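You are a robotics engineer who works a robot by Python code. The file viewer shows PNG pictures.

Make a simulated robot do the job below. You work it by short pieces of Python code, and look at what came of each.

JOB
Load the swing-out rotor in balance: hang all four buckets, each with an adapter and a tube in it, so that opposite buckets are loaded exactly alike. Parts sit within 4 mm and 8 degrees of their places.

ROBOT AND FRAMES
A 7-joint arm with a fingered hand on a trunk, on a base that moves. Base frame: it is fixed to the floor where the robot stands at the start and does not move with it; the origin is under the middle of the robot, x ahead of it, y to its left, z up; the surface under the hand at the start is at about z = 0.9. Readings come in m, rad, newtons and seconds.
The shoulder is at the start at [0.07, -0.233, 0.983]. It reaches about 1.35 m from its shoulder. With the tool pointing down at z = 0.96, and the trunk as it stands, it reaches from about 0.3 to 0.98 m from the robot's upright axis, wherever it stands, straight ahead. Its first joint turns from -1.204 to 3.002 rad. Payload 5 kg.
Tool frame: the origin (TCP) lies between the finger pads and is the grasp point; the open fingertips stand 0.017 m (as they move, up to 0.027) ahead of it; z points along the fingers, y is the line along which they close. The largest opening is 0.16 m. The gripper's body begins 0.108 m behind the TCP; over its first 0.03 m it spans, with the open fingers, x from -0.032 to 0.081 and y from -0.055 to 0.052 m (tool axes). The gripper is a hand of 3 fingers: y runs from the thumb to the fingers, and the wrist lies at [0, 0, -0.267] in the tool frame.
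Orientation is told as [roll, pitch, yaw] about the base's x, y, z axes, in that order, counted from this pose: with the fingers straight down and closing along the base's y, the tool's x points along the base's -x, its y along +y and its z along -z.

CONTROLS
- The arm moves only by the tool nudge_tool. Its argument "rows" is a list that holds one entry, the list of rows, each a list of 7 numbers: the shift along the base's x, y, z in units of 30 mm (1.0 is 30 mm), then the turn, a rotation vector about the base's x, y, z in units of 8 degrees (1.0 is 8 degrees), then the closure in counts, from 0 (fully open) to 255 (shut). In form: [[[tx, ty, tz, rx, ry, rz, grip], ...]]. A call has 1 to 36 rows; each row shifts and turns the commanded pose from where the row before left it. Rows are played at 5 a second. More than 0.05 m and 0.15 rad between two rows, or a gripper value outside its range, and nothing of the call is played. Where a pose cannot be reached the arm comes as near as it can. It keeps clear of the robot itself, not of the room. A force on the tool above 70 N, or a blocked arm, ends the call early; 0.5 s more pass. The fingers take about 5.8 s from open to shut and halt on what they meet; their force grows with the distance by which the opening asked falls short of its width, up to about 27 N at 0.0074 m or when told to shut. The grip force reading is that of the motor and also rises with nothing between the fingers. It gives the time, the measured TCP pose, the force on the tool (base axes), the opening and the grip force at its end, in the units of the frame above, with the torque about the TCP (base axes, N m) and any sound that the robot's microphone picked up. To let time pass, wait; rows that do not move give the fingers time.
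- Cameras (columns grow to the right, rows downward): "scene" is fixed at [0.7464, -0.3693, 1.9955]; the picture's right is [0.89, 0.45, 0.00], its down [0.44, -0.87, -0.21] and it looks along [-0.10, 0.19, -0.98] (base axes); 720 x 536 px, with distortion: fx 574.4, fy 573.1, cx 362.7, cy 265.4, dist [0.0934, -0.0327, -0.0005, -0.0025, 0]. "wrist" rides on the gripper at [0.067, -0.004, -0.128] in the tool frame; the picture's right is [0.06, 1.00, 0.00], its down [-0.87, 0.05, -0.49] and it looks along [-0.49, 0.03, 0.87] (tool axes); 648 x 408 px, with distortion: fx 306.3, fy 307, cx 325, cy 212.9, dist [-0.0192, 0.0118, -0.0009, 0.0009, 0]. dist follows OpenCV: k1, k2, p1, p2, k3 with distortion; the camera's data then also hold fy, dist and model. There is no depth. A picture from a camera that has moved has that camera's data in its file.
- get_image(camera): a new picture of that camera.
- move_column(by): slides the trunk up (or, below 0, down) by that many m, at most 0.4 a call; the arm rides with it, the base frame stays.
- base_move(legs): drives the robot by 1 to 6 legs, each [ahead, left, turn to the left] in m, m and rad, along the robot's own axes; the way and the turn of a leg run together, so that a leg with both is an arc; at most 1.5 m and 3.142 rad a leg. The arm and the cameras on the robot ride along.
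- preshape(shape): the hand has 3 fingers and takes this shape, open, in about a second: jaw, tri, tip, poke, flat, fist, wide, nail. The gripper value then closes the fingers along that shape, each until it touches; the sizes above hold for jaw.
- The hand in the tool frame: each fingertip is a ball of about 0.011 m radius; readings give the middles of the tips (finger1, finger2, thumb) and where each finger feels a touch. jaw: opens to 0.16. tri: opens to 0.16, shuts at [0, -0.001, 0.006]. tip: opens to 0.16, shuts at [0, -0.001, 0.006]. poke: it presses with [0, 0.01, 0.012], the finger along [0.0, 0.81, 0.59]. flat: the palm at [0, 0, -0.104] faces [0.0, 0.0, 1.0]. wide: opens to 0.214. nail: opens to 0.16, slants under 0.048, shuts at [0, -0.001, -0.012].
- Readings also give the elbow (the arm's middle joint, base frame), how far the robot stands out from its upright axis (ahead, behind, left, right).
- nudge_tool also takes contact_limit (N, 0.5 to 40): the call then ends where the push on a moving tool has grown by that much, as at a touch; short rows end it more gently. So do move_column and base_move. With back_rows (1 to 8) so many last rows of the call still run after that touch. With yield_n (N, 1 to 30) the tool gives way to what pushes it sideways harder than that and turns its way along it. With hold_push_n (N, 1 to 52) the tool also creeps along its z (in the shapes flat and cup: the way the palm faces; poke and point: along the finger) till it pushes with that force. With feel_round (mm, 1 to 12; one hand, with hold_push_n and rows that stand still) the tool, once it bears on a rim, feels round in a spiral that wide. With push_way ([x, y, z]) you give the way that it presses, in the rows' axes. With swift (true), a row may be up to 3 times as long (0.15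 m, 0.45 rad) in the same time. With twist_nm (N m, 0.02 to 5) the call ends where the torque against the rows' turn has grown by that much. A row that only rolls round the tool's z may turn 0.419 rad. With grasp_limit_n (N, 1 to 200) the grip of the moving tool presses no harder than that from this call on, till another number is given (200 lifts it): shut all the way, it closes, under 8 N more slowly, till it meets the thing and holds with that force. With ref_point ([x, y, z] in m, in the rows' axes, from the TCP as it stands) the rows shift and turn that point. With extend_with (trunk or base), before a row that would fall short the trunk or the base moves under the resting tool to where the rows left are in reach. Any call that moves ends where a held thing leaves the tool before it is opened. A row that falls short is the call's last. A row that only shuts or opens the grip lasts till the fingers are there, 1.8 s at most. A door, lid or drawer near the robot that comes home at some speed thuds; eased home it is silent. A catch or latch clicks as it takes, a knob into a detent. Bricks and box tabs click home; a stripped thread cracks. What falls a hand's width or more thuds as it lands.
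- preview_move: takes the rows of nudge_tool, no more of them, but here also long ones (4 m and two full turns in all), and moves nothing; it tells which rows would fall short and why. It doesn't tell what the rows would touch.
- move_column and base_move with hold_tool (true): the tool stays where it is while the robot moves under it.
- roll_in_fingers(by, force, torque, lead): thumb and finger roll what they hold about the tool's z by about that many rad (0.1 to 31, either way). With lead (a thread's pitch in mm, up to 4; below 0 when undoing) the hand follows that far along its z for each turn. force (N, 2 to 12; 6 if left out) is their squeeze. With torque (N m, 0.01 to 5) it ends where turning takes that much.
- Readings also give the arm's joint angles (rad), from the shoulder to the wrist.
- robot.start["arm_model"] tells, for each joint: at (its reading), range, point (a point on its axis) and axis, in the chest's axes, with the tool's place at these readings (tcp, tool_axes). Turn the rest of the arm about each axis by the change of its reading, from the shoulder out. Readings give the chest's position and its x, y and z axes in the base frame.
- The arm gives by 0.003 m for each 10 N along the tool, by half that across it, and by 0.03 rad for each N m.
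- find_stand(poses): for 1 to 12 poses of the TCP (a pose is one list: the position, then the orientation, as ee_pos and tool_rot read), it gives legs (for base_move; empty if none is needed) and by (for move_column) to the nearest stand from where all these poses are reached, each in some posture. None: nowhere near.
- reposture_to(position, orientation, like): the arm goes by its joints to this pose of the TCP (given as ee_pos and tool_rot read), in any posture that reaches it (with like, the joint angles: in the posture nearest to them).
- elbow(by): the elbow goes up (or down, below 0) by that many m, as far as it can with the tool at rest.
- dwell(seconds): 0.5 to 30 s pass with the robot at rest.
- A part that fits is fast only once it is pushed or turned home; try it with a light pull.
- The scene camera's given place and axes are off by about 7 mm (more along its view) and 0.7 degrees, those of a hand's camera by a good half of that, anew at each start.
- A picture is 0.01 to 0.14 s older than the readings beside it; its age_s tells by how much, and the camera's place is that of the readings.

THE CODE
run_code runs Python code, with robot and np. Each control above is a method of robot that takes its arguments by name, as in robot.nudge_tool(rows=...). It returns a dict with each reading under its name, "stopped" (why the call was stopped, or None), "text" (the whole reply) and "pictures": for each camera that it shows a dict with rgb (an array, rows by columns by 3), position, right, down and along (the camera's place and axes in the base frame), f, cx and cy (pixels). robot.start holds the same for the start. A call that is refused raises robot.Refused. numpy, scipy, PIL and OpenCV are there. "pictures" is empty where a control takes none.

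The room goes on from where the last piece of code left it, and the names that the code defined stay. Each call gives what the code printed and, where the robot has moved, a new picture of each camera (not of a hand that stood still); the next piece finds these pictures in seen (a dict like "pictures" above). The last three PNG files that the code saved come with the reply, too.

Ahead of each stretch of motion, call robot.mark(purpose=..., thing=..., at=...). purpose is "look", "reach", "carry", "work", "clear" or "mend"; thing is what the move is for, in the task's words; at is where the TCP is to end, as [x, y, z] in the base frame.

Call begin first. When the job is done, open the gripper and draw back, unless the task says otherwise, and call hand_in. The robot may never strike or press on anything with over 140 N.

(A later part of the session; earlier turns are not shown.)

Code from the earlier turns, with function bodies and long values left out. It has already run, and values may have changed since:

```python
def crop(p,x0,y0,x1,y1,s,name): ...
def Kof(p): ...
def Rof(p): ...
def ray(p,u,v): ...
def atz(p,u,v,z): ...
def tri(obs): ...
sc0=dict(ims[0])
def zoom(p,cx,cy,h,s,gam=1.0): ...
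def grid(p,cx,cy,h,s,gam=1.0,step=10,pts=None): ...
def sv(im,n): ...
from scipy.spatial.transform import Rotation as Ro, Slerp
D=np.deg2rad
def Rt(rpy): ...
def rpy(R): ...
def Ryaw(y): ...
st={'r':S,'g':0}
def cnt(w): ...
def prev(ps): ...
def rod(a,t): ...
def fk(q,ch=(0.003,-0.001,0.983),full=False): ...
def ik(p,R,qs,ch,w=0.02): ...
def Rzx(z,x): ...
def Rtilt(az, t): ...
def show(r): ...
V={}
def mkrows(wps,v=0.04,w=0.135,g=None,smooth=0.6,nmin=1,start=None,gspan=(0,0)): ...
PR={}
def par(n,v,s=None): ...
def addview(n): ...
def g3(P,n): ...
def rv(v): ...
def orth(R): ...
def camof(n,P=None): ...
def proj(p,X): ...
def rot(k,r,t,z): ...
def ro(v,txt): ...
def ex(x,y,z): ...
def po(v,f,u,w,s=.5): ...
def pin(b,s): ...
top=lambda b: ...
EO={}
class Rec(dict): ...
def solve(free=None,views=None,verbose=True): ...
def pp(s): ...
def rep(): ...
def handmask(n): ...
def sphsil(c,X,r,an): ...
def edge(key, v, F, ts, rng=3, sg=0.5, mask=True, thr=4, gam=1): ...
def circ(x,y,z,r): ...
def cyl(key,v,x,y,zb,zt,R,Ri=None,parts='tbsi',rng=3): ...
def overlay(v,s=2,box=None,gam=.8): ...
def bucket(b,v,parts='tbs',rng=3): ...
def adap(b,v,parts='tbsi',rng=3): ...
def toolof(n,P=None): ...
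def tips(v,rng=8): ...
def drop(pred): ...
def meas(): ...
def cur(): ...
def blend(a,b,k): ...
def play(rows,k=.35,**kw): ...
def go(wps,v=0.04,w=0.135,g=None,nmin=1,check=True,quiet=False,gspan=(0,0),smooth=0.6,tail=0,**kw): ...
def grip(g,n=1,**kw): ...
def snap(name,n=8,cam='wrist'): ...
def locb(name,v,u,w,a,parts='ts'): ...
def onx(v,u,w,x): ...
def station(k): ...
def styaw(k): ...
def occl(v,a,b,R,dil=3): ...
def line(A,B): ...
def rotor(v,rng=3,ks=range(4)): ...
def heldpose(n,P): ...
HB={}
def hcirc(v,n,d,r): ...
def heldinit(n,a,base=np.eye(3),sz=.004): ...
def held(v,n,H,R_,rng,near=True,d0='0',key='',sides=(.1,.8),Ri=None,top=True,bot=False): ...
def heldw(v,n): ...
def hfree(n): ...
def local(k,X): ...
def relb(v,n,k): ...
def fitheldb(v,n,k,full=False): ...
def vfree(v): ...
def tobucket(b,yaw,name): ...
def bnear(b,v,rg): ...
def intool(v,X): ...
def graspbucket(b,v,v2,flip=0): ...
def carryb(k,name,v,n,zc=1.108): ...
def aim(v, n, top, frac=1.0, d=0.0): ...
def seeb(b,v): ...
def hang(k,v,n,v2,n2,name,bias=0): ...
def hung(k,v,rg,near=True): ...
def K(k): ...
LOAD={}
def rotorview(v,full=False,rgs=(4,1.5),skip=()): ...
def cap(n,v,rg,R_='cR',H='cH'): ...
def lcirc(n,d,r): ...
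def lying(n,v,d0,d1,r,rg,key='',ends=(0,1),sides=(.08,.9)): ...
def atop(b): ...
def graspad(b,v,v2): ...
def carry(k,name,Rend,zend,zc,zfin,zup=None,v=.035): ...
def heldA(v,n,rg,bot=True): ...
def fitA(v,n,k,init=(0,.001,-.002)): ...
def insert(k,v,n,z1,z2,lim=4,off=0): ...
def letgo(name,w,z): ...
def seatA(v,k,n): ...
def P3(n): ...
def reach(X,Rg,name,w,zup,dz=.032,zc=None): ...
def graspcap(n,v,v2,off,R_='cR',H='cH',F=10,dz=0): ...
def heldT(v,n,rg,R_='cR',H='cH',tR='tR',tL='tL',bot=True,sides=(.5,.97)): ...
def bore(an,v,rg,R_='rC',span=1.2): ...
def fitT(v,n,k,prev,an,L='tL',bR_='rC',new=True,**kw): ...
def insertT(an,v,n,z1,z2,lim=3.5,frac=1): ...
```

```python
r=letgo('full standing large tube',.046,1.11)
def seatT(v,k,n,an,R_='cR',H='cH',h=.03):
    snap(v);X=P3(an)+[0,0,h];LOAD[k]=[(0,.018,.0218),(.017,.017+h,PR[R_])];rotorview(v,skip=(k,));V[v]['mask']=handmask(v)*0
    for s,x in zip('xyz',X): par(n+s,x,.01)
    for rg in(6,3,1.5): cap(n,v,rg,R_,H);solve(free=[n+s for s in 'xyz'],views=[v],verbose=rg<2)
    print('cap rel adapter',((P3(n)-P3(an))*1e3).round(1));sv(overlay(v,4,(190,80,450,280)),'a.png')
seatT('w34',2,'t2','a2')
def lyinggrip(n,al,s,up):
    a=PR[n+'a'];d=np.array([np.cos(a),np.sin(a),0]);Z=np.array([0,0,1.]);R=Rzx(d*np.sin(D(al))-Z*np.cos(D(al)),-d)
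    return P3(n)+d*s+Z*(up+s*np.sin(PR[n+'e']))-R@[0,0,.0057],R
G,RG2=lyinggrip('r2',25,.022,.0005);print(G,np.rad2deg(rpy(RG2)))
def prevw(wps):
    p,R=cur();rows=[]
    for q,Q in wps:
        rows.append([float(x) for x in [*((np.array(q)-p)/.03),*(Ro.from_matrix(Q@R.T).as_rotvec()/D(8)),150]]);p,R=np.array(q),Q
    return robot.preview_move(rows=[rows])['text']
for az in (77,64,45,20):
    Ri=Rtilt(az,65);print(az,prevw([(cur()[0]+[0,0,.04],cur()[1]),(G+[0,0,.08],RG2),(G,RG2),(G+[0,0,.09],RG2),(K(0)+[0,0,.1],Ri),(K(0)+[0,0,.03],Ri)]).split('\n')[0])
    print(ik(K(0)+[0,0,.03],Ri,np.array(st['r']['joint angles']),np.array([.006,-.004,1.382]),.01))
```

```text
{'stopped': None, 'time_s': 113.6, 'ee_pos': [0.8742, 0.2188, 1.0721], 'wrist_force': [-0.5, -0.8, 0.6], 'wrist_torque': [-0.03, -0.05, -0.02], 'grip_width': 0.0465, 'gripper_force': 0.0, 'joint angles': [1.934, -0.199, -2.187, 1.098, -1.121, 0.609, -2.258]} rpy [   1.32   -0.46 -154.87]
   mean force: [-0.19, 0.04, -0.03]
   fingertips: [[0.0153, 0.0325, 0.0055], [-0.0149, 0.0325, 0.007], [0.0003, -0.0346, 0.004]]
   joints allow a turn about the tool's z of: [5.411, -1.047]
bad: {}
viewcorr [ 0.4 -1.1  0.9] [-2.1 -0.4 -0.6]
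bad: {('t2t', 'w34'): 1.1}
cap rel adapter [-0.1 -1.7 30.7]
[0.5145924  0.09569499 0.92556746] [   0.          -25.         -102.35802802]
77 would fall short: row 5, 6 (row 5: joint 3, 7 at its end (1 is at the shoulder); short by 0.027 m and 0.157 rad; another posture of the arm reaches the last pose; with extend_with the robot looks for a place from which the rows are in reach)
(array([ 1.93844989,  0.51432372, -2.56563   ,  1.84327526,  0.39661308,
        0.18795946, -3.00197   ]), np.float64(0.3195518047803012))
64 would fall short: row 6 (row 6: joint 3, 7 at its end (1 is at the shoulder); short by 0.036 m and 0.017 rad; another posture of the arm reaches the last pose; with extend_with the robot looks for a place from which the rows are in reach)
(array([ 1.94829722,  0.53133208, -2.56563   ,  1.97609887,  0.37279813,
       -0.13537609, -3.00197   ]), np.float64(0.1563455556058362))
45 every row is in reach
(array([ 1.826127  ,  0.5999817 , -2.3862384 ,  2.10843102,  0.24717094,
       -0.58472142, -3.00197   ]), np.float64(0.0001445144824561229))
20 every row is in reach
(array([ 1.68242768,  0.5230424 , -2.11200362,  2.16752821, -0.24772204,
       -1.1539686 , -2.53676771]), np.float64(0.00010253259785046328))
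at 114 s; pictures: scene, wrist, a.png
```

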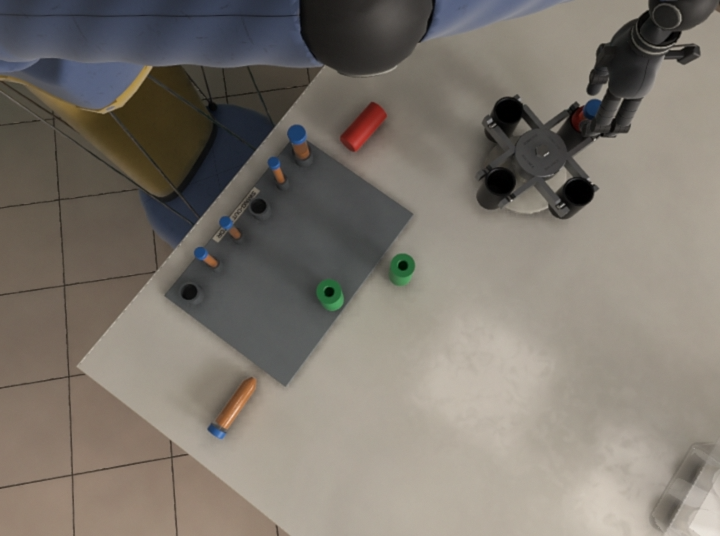

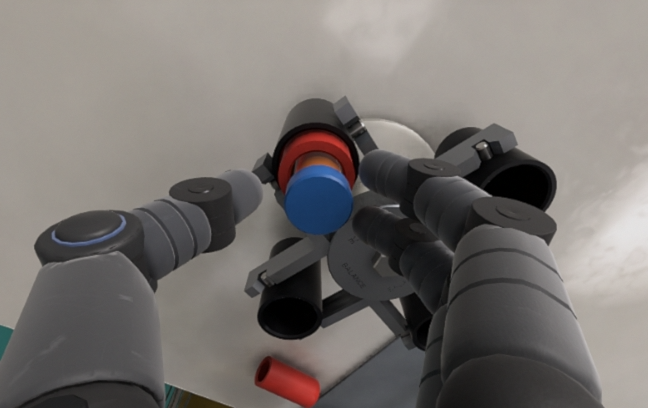

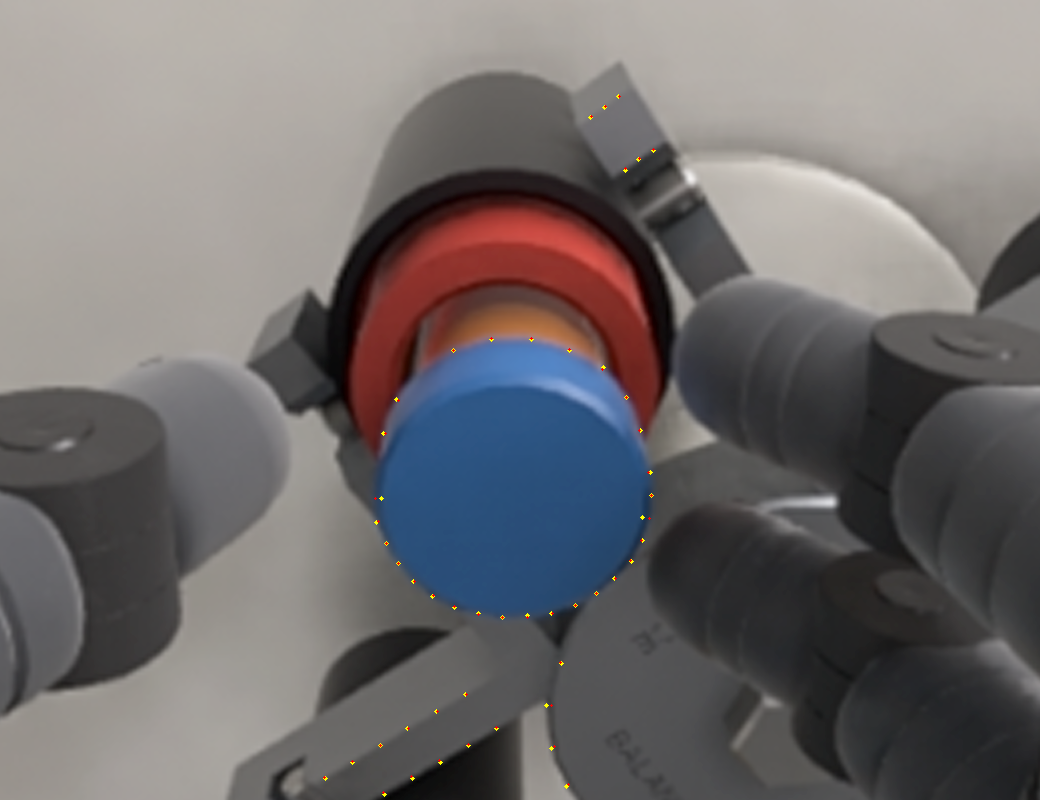

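```python
r=reach(G,RG2,'lying red adapter',.068,1.118,dz=.055,zc=1.02)
snap('w35')
for rg in (7,3,1.5): lying('r2','w35','0','aL','aR',rg);solve(free=vfree('w35'),views=['w35'],verbose=rg<2)
print(g3(PR,'w35_t'),g3(PR,'w35_r'));sv(overlay('w35'),'a.png')
```

```text
{'stopped': None, 'time_s': 117.1, 'ee_pos': [0.5134, 0.0963, 0.9793], 'wrist_force': [0.4, -0.1, -0.4], 'wrist_torque': [0.01, 0.03, -0.01], 'grip_width': 0.0678, 'gripper_force': 0.2, 'joint angles': [2.026, -0.225, -2.175, 1.93, -1.129, 0.466, -2.52]} rpy [   0.29  -24.87 -102.33]
   fingertips: [[0.0152, 0.0435, 0.0062], [-0.0152, 0.0439, 0.0063], [-0.0004, -0.0458, 0.0035]]
   joints allow a turn about the tool's z of: [5.585, -0.524]
   off target mm [-1.2  0.6 -1.3]
bad: {}
[0.00130927 0.00153968 0.00121953] [ 7.92105675e-05 -6.46399397e-04  1.37130652e-03]
at 117 s; pictures: scene, wrist, a.png
```

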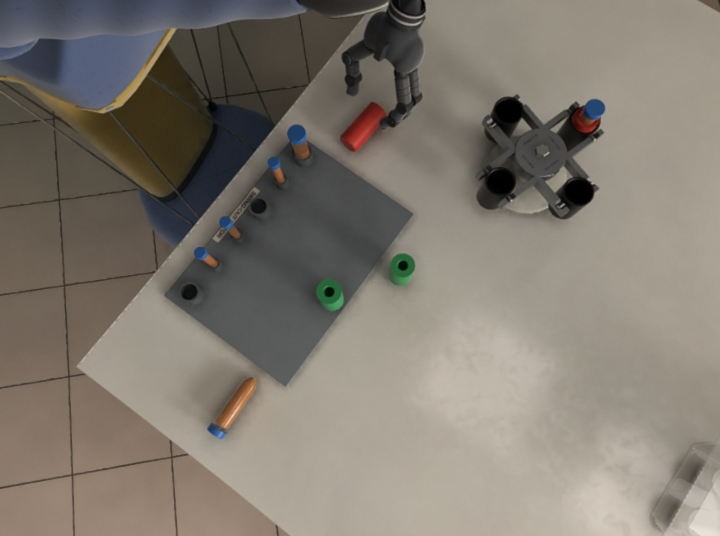

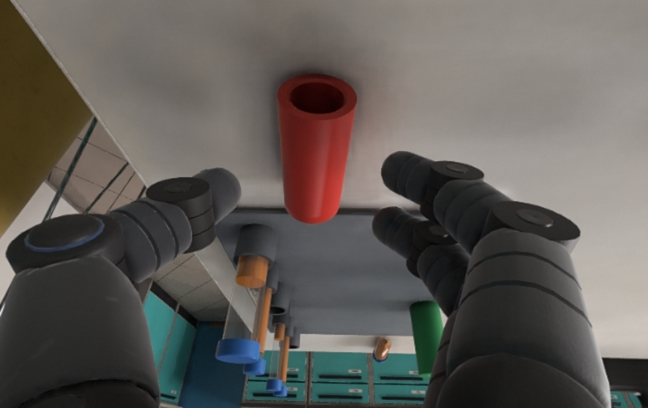

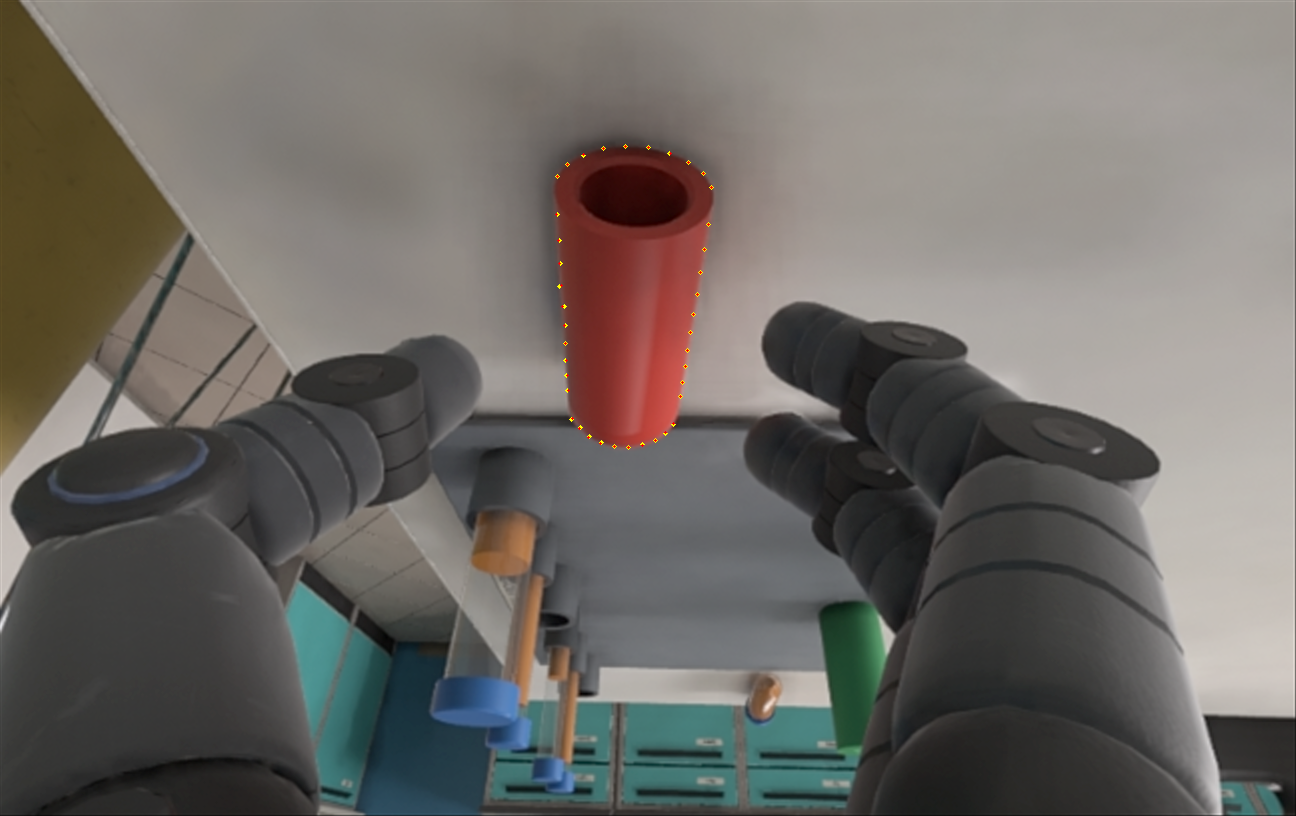

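```python
solve(verbose=False);pp('r2x r2y r2z r2a zT aL')
G,RG2=lyinggrip('r2',25,.0225,.0);o,R=toolof('w35');print(G-o)
r=go([(cur()[0]+G-o+RG2@[0,.0005,0],RG2)],v=.014)
snap('w36')
for rg in (7,3,1.5): lying('r2','w36','0','aL','aR',rg);solve(free=vfree('w36'),views=['w36'],verbose=rg<2)
o,R=toolof('w36');print('err',(o-G).round(4));sv(overlay('w36'),'a.png')
assert np.linalg.norm(o-G)<.003
r=grip(255,2,grasp_limit_n=16)
```

```text
r2x=518.4(0.5) r2y=114.7(0.4) r2z=919.8(0.9) r2a=-102.4(0.1) zT=898.0(0.9) aL=94.4(0.3)
[ 0.00021363 -0.00149227 -0.05482813]
{'stopped': None, 'time_s': 118.4, 'ee_pos': [0.5133, 0.0935, 0.9262], 'wrist_force': [0.2, 0.6, 0.4], 'wrist_torque': [-0.07, -0.01, 0.01], 'grip_width': 0.0678, 'gripper_force': 0.1, 'joint angles': [1.913, -0.227, -2.197, 1.888, -1.168, 0.38, -2.532]} rpy [   0.17  -24.98 -102.33]
   fingertips: [[0.0152, 0.0435, 0.0062], [-0.0152, 0.0439, 0.0063], [-0.0004, -0.0458, 0.0035]]
   touch: [[0.0207, 0.0463, 0.0188], -, -]
   joints allow a turn about the tool's z of: [5.585, -0.524]
   off target mm [-1.6 -0.8  0.9]
bad: {}
err [ 0.0004 -0.0014  0.0005]
{'stopped': None, 'time_s': 120.4, 'ee_pos': [0.5131, 0.0936, 0.9263], 'wrist_force': [0.5, 0.8, 0.5], 'wrist_torque': [-0.04, -0.03, 0.03], 'grip_width': 0.0383, 'gripper_force': 15.4, 'joint angles': [1.913, -0.227, -2.197, 1.888, -1.166, 0.379, -2.532]} rpy [   0.17  -24.87 -102.33]
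   mean force: [-0.06, -0.07, 0.14]
   fingertips: [[0.0153, 0.0283, 0.0058], [-0.0157, 0.0275, 0.0062], [0.0, -0.031, 0.0041]]
   touch: [[0.0145, 0.0202, 0.0031], [-0.0149, 0.0202, 0.0067], [0.0005, -0.0216, 0.0044]]
   joints allow a turn about the tool's z of: [5.585, -0.524]
at 120 s; pictures: scene, wrist, a.png
```

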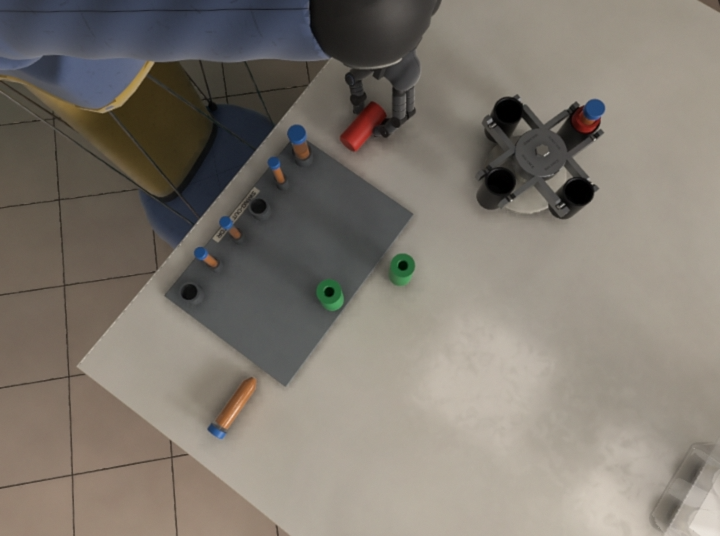

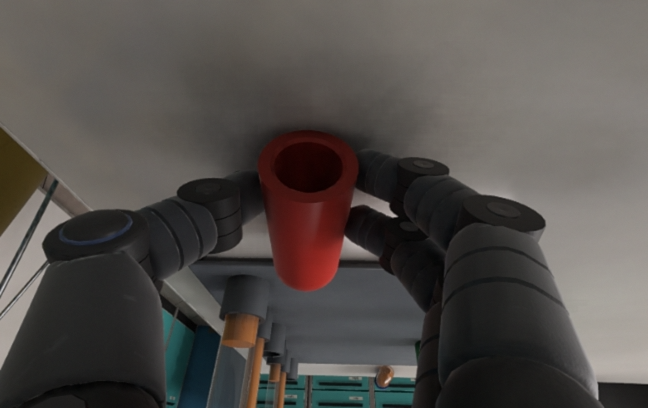

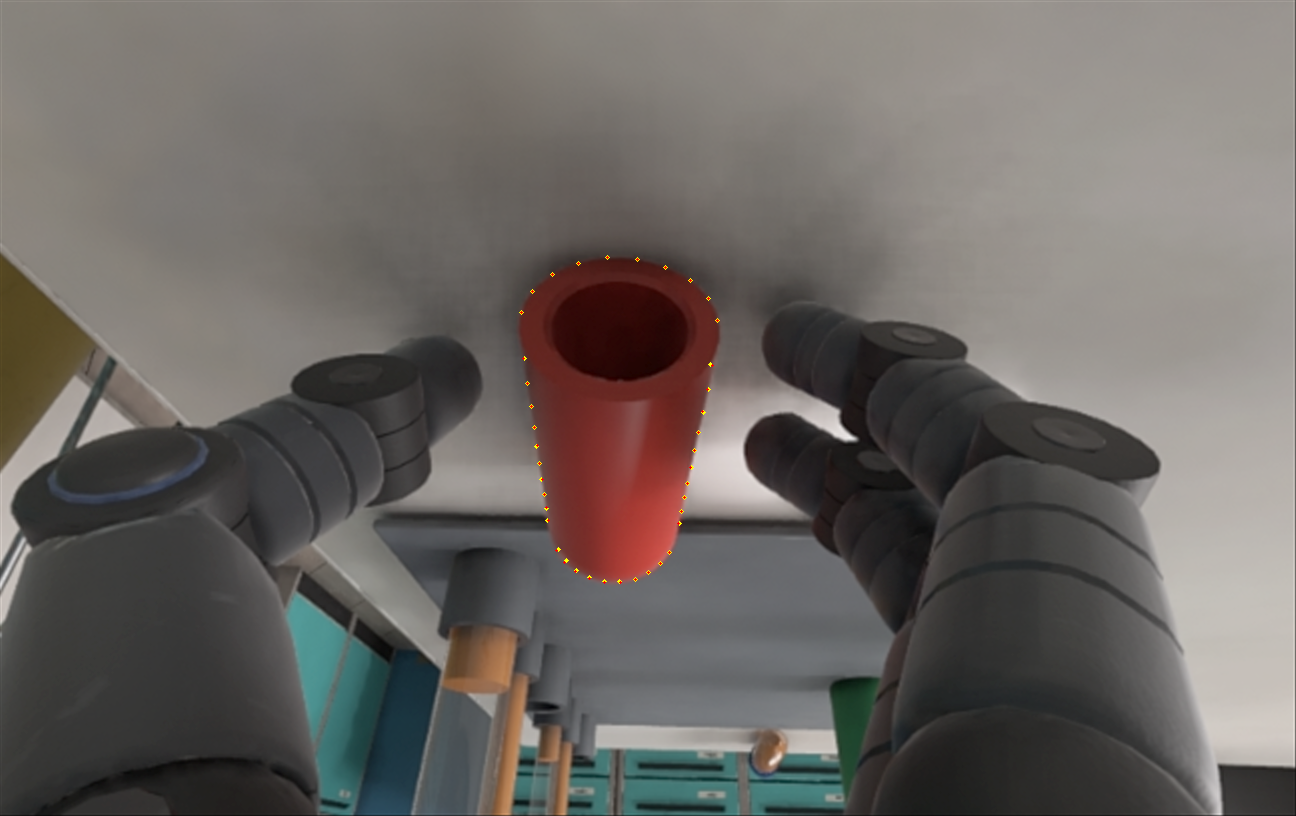

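```python
def heldL(v,n,d0,d1,r,rg,key='',ends=(0,1),sides=(.1,.9),full0=False,thr=3):
    o,R=toolof(v);a,Q=heldpose(n,PR);c=Q.T@(R.T@(camof(v)['position']-o)-a);an=np.arctan2(c[1],c[0]);h=np.arccos(eval(r,{},PR)/np.hypot(*c[:2]))
    if 0 in ends: edge(n+key+'e0',v,hcirc(v,n,d0,r),np.linspace(0,6.1,30) if full0 else np.linspace(an+h,an+2*np.pi-h,16),rg,mask=False,thr=thr)
    if 1 in ends: edge(n+key+'e1',v,hcirc(v,n,d1,r),np.linspace(an-h+.4,an+h-.4,10),rg,.9,mask=False,thr=thr)
    if sides:
      for s in (-1,1):
        A=hcirc(v,n,d0,r);B=hcirc(v,n,d1,r);q=np.array([an+s*h])
        edge(n+key+'s%d'%s,v,lambda P,t,A=A,B=B,q=q:A(P,q)*(1-t[:,None])+B(P,q)*t[:,None],np.linspace(*sides,12),rg,.5,mask=False,thr=thr)
def initL(n,src,v):
    o,R=toolof(v);a=PR[src+'a'];e=PR[src+'e'];d=R.T@np.array([np.cos(a)*np.cos(e),np.sin(a)*np.cos(e),np.sin(e)]);heldinit(n,R.T@(P3(src)-o),Rzx(d,[0,0,1]),.003)
snap('w37');initL('h16','r2','w37')
for rg in (5,2.5,1.5): heldL('w37','h16','0','aL','aR',rg,full0=True);solve(free=hfree('h16'),views=['w37'],verbose=rg<2)
pp(' '.join(hfree('h16')))
def upright(n,top,az):
    a,Q=heldpose(n,PR);d=Q[:,2];A=Rzx(d,[0,0,1]);B=Rzx([0,0,-1],[np.cos(D(az)),np.sin(D(az)),0]);R=B@A.T;return np.array(top)-R@a,R
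pe,Re=upright('h16',K(0)+[0,0,.106],28);p0=cur()[0];print(pe)
wps=[(p0+[0,0,.07],cur()[1]),((pe[0]-.07,pe[1]+.005,pe[2]+.02),Re),(pe+[-.012,0,.014],Re),(pe,Re)]
print(prevw(wps+[(pe-[0,0,.06],Re)]))
robot.mark(purpose='carry',thing='lying red adapter',at=list(map(float,pe-[0,0,.055])))
r=go(wps,v=.03,w=.13)
def fitAL(v,n,k,prev):
    snap(v);heldinit(n,P3(prev),HB[prev],sz=.003);PR[n+'u']=PR[prev+'u'];PR[n+'v']=PR[prev+'v']
    for rg in (5,2.5,1.5): heldL(v,n,'0','aL','aR',rg,full0=True);solve(free=hfree(n),views=[v],verbose=rg<2)
    a,Q=heldw(v,n);occl(v,a,a+Q[:,2]*.094,.0218);rotorview(v,rgs=(5,3,1.5));pp(' '.join(hfree(n)))
    a,Q=heldw(v,n);print('top',((a-K(k))*1e3).round(1),'foot',((a+Q[:,2]*.095-K(k))*1e3).round(1));sv(overlay(v),'a.png')
fitAL('w38','h17',0,'h16')
```

```text
bad: {('h16e0', 'w37'): 1.5, ('h16e1', 'w37'): 2.3, ('h16s-1', 'w37'): 1.3, ('h16s1', 'w37'): 1.5}
h16x=21.1(0.1) h16y=-0.5(0.1) h16z=2.3(0.3) h16u=33.8(6.0) h16v=-70.0(3.8)
[0.78377709 0.04026219 1.11247386]
every row is in reach
fingertips at the last pose, as now bent (base frame): [[0.807, 0.021, 1.065], [0.798, 0.015, 1.037], [0.773, 0.069, 1.051]]
{'stopped': None, 'time_s': 125.7, 'ee_pos': [0.7847, 0.0407, 1.1107], 'wrist_force': [-0.3, 0.0, -1.6], 'wrist_torque': [0.03, -0.01, 0.0], 'grip_width': 0.0376, 'gripper_force': 16.1, 'joint angles': [1.658, 0.661, -2.051, 2.231, 0.012, -1.028, -2.941]} rpy [   1.83   69.1  -150.34]
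   fingertips: [[0.0153, 0.0283, 0.0058], [-0.0157, 0.0275, 0.0062], [0.0, -0.031, 0.0041]]
   touch: [[0.0139, 0.0201, 0.0029], [-0.0149, 0.0207, 0.0069], [0.0, -0.0219, 0.0042]]
   joints allow a turn about the tool's z of: [6.283, -0.349]
   off target mm [ 0.9  0.4 -1.8]
bad: {('h17e0', 'w38'): 1.5, ('h17s1', 'w38'): 2.0}
bad: {('h17e0', 'w38'): 1.5, ('h17s1', 'w38'): 2.0}
viewcorr [-1.9 -1.  -0.8] [-1.4  0.9  0.1]
h17x=21.7(0.1) h17y=-0.1(0.1) h17z=1.1(0.3) h17u=58.4(6.0) h17v=-81.7(4.0)
top [ -0.3  -1.5 105.7] foot [-2.1 -1.6 10.8]
at 126 s; pictures: scene, wrist, a.png
```

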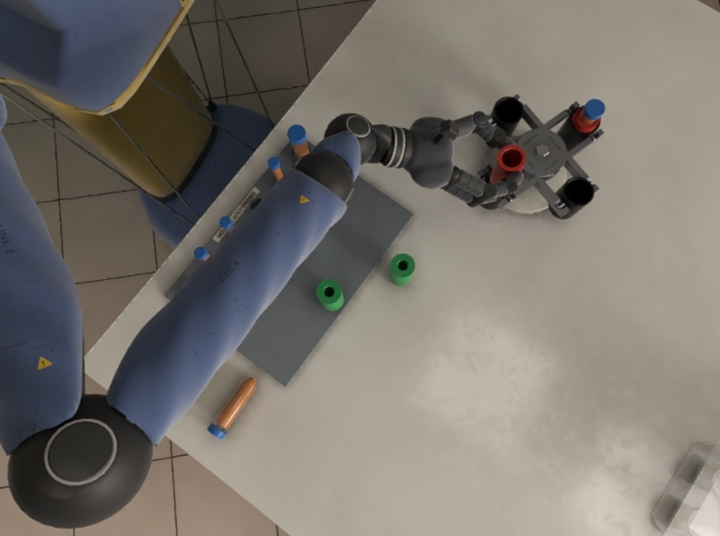

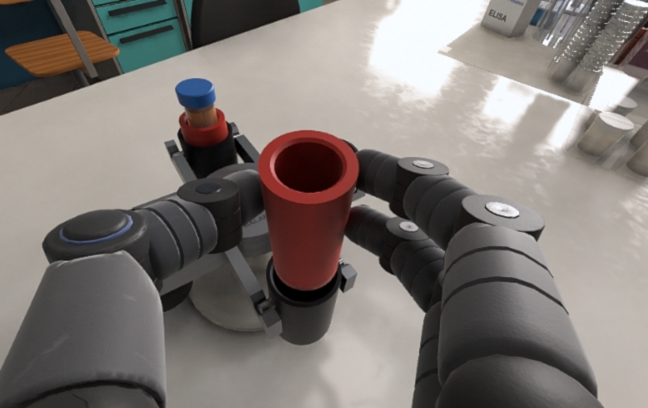

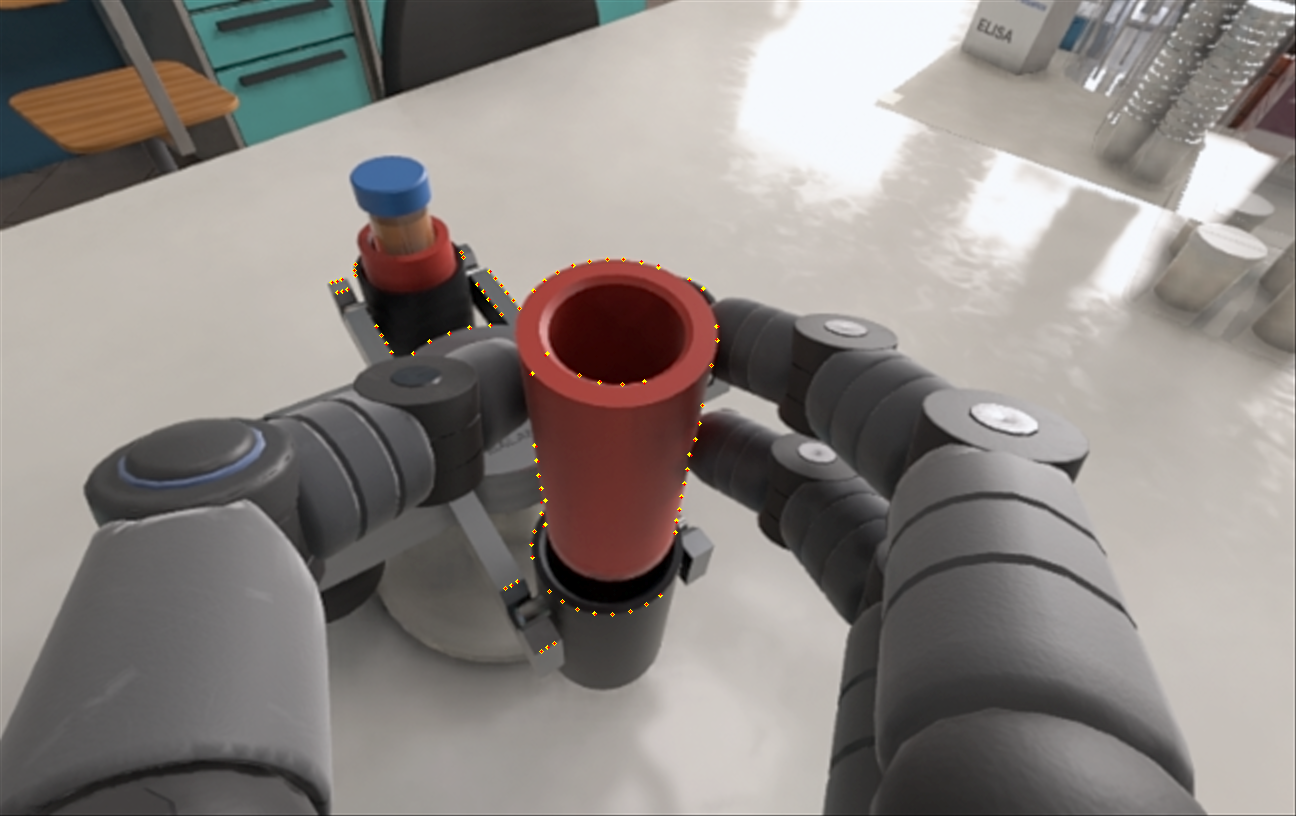

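```python
drop(lambda k:k[1]=='w37' or k[0].startswith('h17'))
initL('h17','r2','w36');print(P3('h17'))
for rg in (5,3): heldL('w38','h17','0','aL','aR',rg);solve(free=hfree('h17'),views=['w38'])
pp(' '.join(hfree('h17')))
for rg in (3,1.5): heldL('w38','h17','0','aL','aR',rg,full0=True,thr=2);solve(free=hfree('h17'),views=['w38'])
pp(' '.join(hfree('h17')))
a,Q=heldw('w38','h17');V['w38'].pop('mask');occl('w38',a,a+Q[:,2]*.094,.0218);rotorview('w38',rgs=(3,1.5))
a,Q=heldw('w38','h17');print('top',((a-K(0))*1e3).round(1),'foot',((a+Q[:,2]*.095-K(0))*1e3).round(1));sv(overlay('w38',4,(150,70,420,350)),'a.png')
s=snap('s3',cam='scene');t=np.linspace(0,6.28,24)
sv(grid(s,508,172,40,12,.8,pts=np.vstack([proj(camof('s3'),hcirc('w38','h17',d,'aR')(PR,t)) for d in('0','aH')])),'b.png')
```

```text
[ 0.02181396 -0.00067487 -0.00386825]
bad: {('h17e0', 'w38'): 2.0, ('h17s-1', 'w38'): 2.4, ('h17s1', 'w38'): 1.9}
bad: {('h17e0', 'w38'): 1.7, ('h17s-1', 'w38'): 1.8}
h17x=21.4(0.1) h17y=-1.2(0.1) h17z=-6.1(0.4) h17u=7.4(4.6) h17v=27.1(4.7)
bad: {('h17e0', 'w38'): 1.4, ('h17s-1', 'w38'): 1.6}
bad: {('h17s-1', 'w38'): 1.4}
h17x=21.4(0.1) h17y=-1.2(0.1) h17z=-5.6(0.2) h17u=8.9(3.8) h17v=22.6(2.2)
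bad: {('h17s-1', 'w38'): 1.4}
viewcorr [-1.9 -1.  -0.9] [-1.3  0.8  0. ]
top [ -6.4  -3.4 107.7] foot [ 1.5 -0.3 13.1]
at 126 s; pictures: a.png, b.png
```

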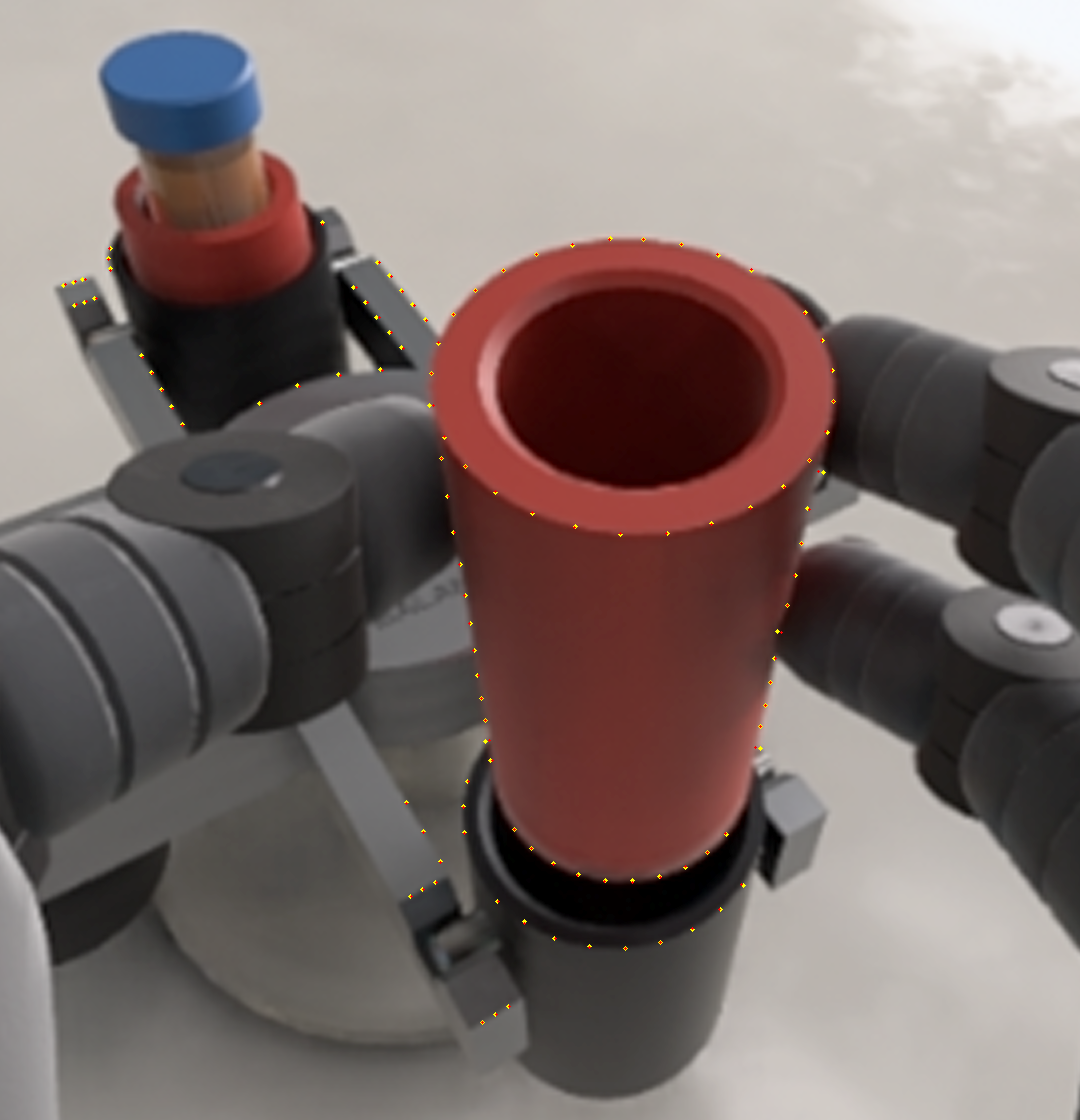

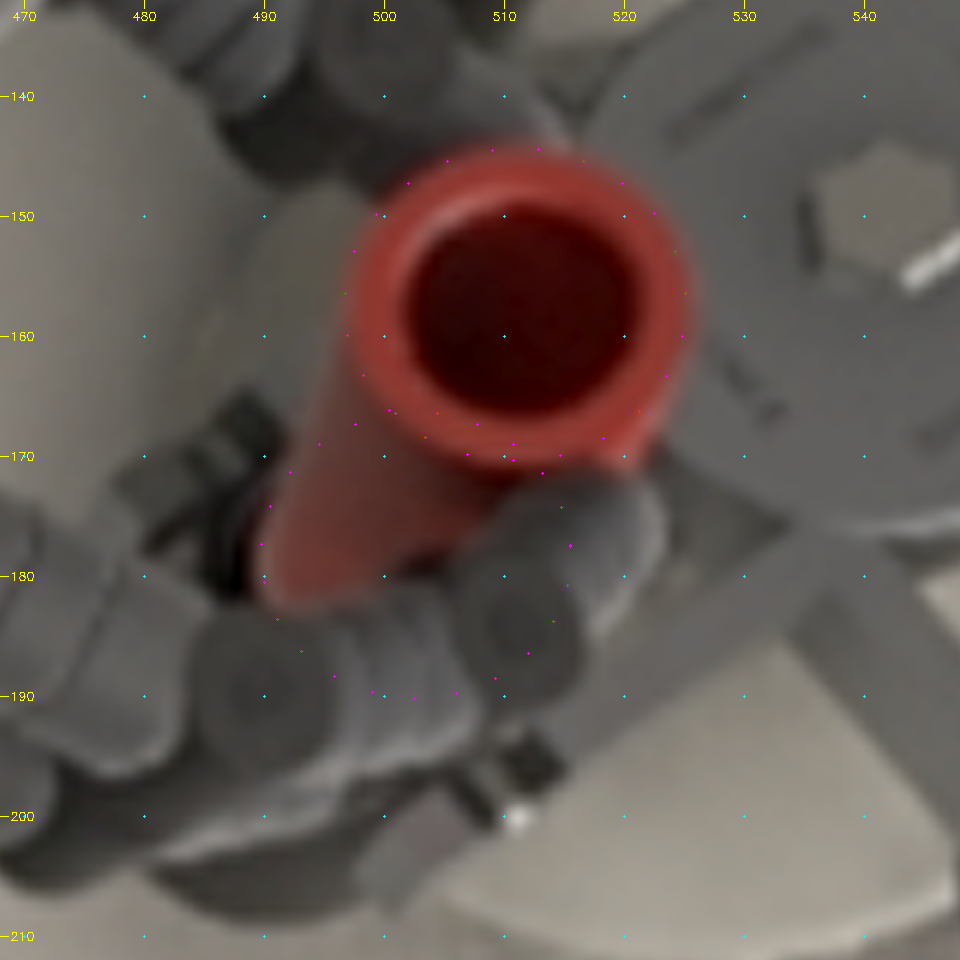

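```python
A=K(0)
r=go([aim('w38','h17',A+[0,0,.099]),aim('w38','h17',A+[0,0,.0505])],v=.005,w=.035,contact_limit=4,tail=2)
o,R=meas();print(((o+R@P3('h17')-A)*1e3).round(1))
```

```text
{'stopped': None, 'time_s': 129.1, 'ee_pos': [0.7904, 0.0424, 1.0552], 'wrist_force': [-0.5, 0.7, -1.1], 'wrist_torque': [0.02, -0.01, 0.02], 'grip_width': 0.0376, 'gripper_force': 15.8, 'joint angles': [1.623, 0.632, -2.065, 2.176, -0.073, -0.986, -2.861]} rpy [   0.34   64.17 -151.43]
   mean force: [0.34, -0.25, -0.71]
   fingertips: [[0.0153, 0.0283, 0.0058], [-0.0157, 0.0275, 0.0062], [0.0, -0.031, 0.0041]]
   touch: [[0.0138, 0.02, 0.0026], [-0.0146, 0.019, 0.0072], [0.0003, -0.0219, 0.0041]]
   joints allow a turn about the tool's z of: [6.283, -0.524]
   off target mm [ 1.7 -0.7  0.3]
[ 1.7  0.1 51.5]
at 129 s; pictures: scene, wrist
```

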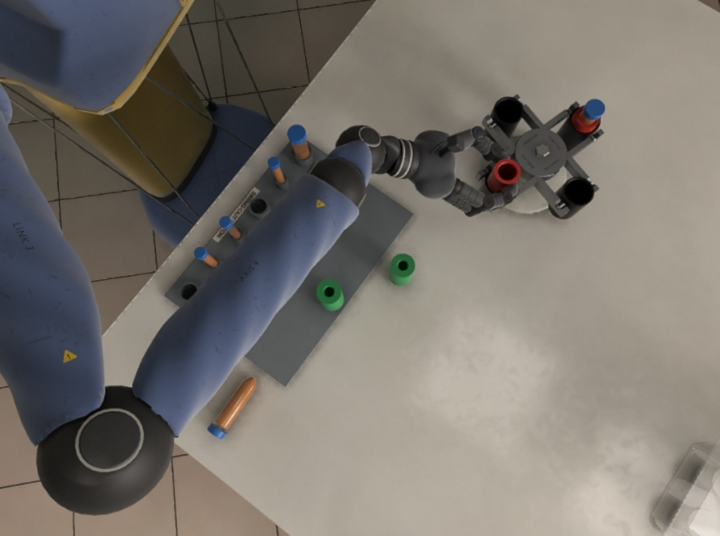

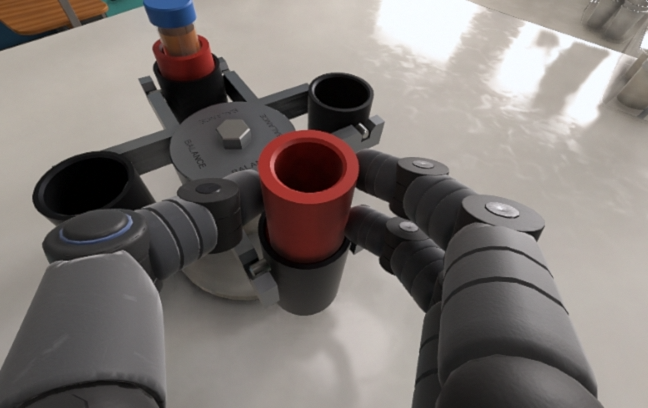

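```python
r=letgo('lying red adapter',.056,1.10)
def seatA(v,k,n):
    snap(v);X=K(k)+[0,0,.0168]
    occl(v,X,X+[0,0,-.02],.0235);rotorview(v,skip=(k,))
    for s,x in zip('xyz',X): par(n+s,x,.01)
    for rg in(4,2.5,1.5):
        edge(n+'t',v,circ(n+'x',n+'y',n+'z','aR'),np.linspace(0,6.2,36),rg,mask=False,thr=3);solve(free=[n+s for s in 'xyz'],views=[v],verbose=rg<2)
    print('top rel',((np.array([PR[n+s] for s in 'xyz'])-K(k))*1e3).round(1));sv(overlay(v,4,(190,80,450,320)),'a.png');LOAD[k]=[(0,.018,.0218)]
seatA('w39',0,'a0')
sv(grid(sc0,232,407,40,12),'b.png')
```

```text
{'stopped': None, 'time_s': 130.2, 'ee_pos': [0.7886, 0.0426, 1.0555], 'wrist_force': [-0.1, 0.3, -0.8], 'wrist_torque': [-0.02, -0.03, 0.01], 'grip_width': 0.0565, 'gripper_force': 0.0, 'joint angles': [1.623, 0.632, -2.065, 2.176, -0.072, -0.986, -2.861]} rpy [   0.29   64.17 -151.43]
   mean force: [0.27, -0.16, -0.23]
   fingertips: [[0.0147, 0.0374, 0.0063], [-0.015, 0.0379, 0.0072], [0.0001, -0.0405, 0.0042]]
   joints allow a turn about the tool's z of: [6.283, -0.524]
bad: {('k2t', 'w39'): 1.2, ('R2-rs-nw', 'w39'): 1.6}
viewcorr [-0.7  0.1 -0.9] [-1.  -0.   0.6]
bad: {}
top rel [ 0.4  0.5 17.3]
at 130 s; pictures: scene, wrist, a.png, b.png
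```

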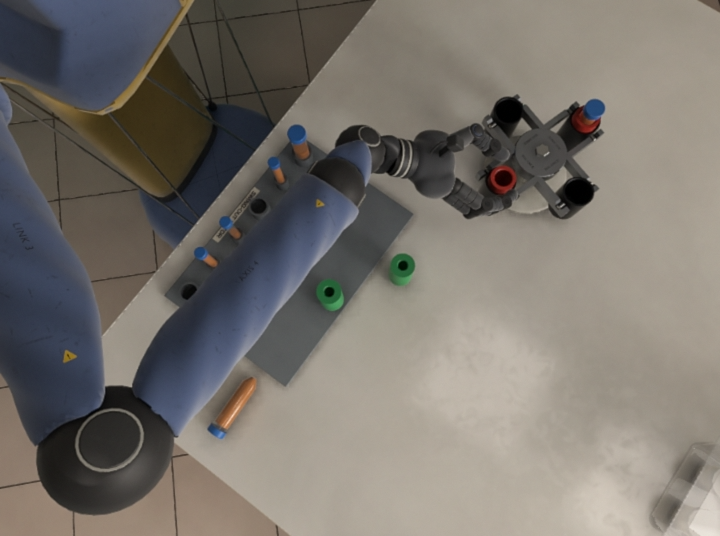

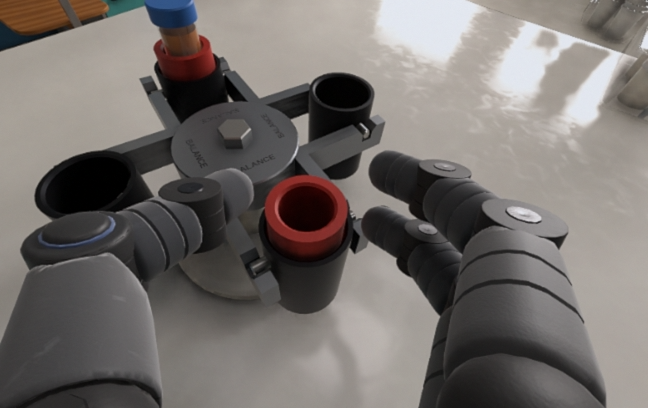

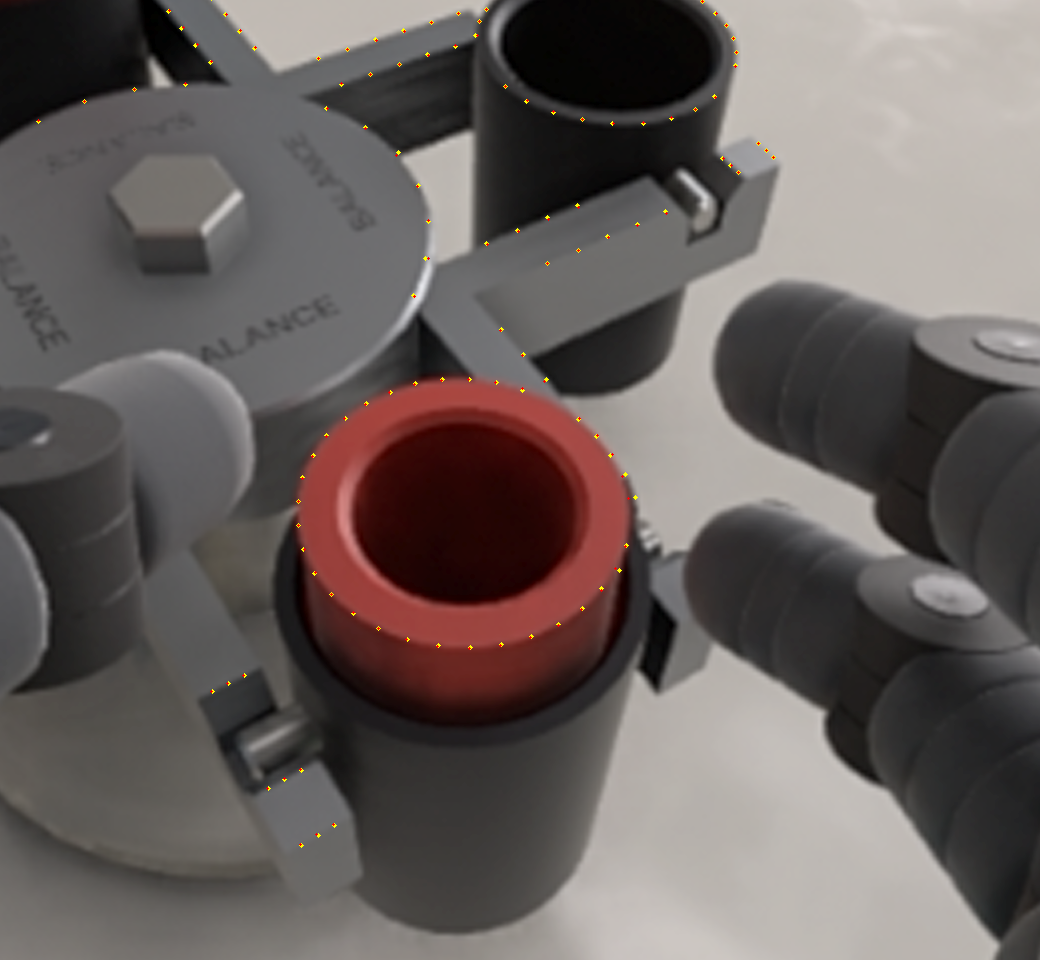

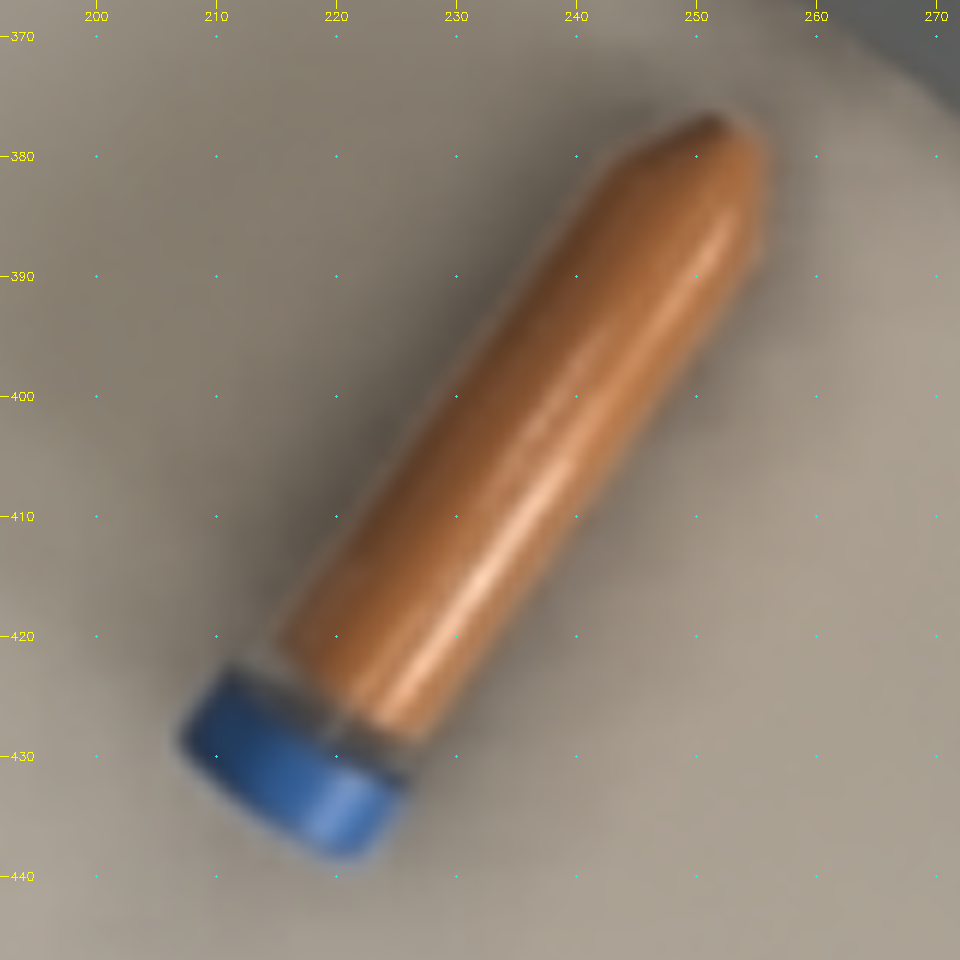

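```python
Rg=Ryaw(185);r=reach(atop('g1')-Rg@[0,.002,0]-[0,0,.0025],Rg,'first green adapter',.066,1.10,dz=.035,zc=1.07)
def seea(b,v):
    snap(v)
    for rg in (7,3,1.5): adap(b,v,'tbs',rg);solve(free=vfree(v),views=[v],verbose=rg<2)
    print(g3(PR,v+'_t'),g3(PR,v+'_r'));sv(overlay(v),'b.png')
    assert len(EO[(b+'t',v)][2])>=18 and np.abs(g3(PR,v+'_t')).max()<.004
seea('g1','w40')
def graspad(b,v,v2):
    o,R=toolof(v);tgt=atop(b)+[0,0,-.002]-R@[0,.002,0];Rg=Ryaw(np.rad2deg(rpy(R)[2]));print('delta',(tgt-o).round(4))
    r=go([(cur()[0]+tgt-o,Rg)],v=.014)
    snap(v2)
    for rg in (7,3,1.5): adap(b,v2,'ts',rg);solve(free=vfree(v2),views=[v2],verbose=rg<2)
    e=intool(v2,atop(b));n=len(EO.get((b+'t',v2),[0,0,[]])[2]);print('top in tool',e.round(4),n)
    assert n>=17 and np.linalg.norm(e[:2]-[0,.002])<.0035
    return grip(255,grasp_limit_n=12)
r=graspad('g1','w40','w41')
```

```text
{'stopped': None, 'time_s': 133.1, 'ee_pos': [0.707, -0.1605, 1.0281], 'wrist_force': [-0.5, -0.1, 0.2], 'wrist_torque': [0.0, 0.01, 0.01], 'grip_width': 0.0657, 'gripper_force': 0.1, 'joint angles': [1.943, 0.592, -2.079, 1.965, -1.183, 0.166, -1.899]} rpy [  -0.23    0.34 -175.04]
   fingertips: [[0.0141, 0.0431, 0.0065], [-0.015, 0.0433, 0.0065], [-0.0006, -0.0442, 0.0037]]
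   joints allow a turn about the tool's z of: [4.887, -1.222]
   off target mm [ 0.2 -0.8  0.1]
bad: {}
[-0.0007597   0.00040313  0.00018187] [-0.00033354  0.00041157 -0.00012618]
delta [-0.0003  0.0023 -0.0348]
{'stopped': None, 'time_s': 134.6, 'ee_pos': [0.7063, -0.1578, 0.9926], 'wrist_force': [0.7, -0.1, -0.1], 'wrist_torque': [0.03, 0.0, -0.03], 'grip_width': 0.0657, 'gripper_force': 0.0, 'joint angles': [1.901, 0.574, -2.103, 1.95, -1.154, 0.131, -1.901]} rpy [-6.0000e-02 -2.9000e-01 -1.7504e+02]
   fingertips: [[0.0141, 0.0431, 0.0065], [-0.015, 0.0433, 0.0065], [-0.0006, -0.0442, 0.0037]]
   joints allow a turn about the tool's z of: [4.887, -1.222]
   off target mm [-0.2 -0.1 -0.6]
bad: {}
top in tool [ 0.0008  0.0038 -0.0022] 20
{'stopped': None, 'time_s': 136.7, 'ee_pos': [0.7061, -0.1578, 0.9924], 'wrist_force': [0.7, -0.5, -0.1], 'wrist_torque': [0.02, -0.05, -0.01], 'grip_width': 0.0337, 'gripper_force': 12.1, 'joint angles': [1.901, 0.574, -2.101, 1.951, -1.154, 0.131, -1.899]} rpy [-6.0000e-02 -2.9000e-01 -1.7504e+02]
   mean force: [0.13, -0.11, 0.05]
   fingertips: [[0.0144, 0.0257, 0.0058], [-0.0148, 0.0244, 0.0064], [0.0, -0.0296, 0.0047]]
   touch: [[0.0094, 0.0186, 0.0059], [-0.012, 0.0179, 0.0067], [0.0005, -0.0204, 0.0042]]
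   joints allow a turn about the tool's z of: [4.887, -1.222]
at 137 s; pictures: scene, wrist, b.png
```

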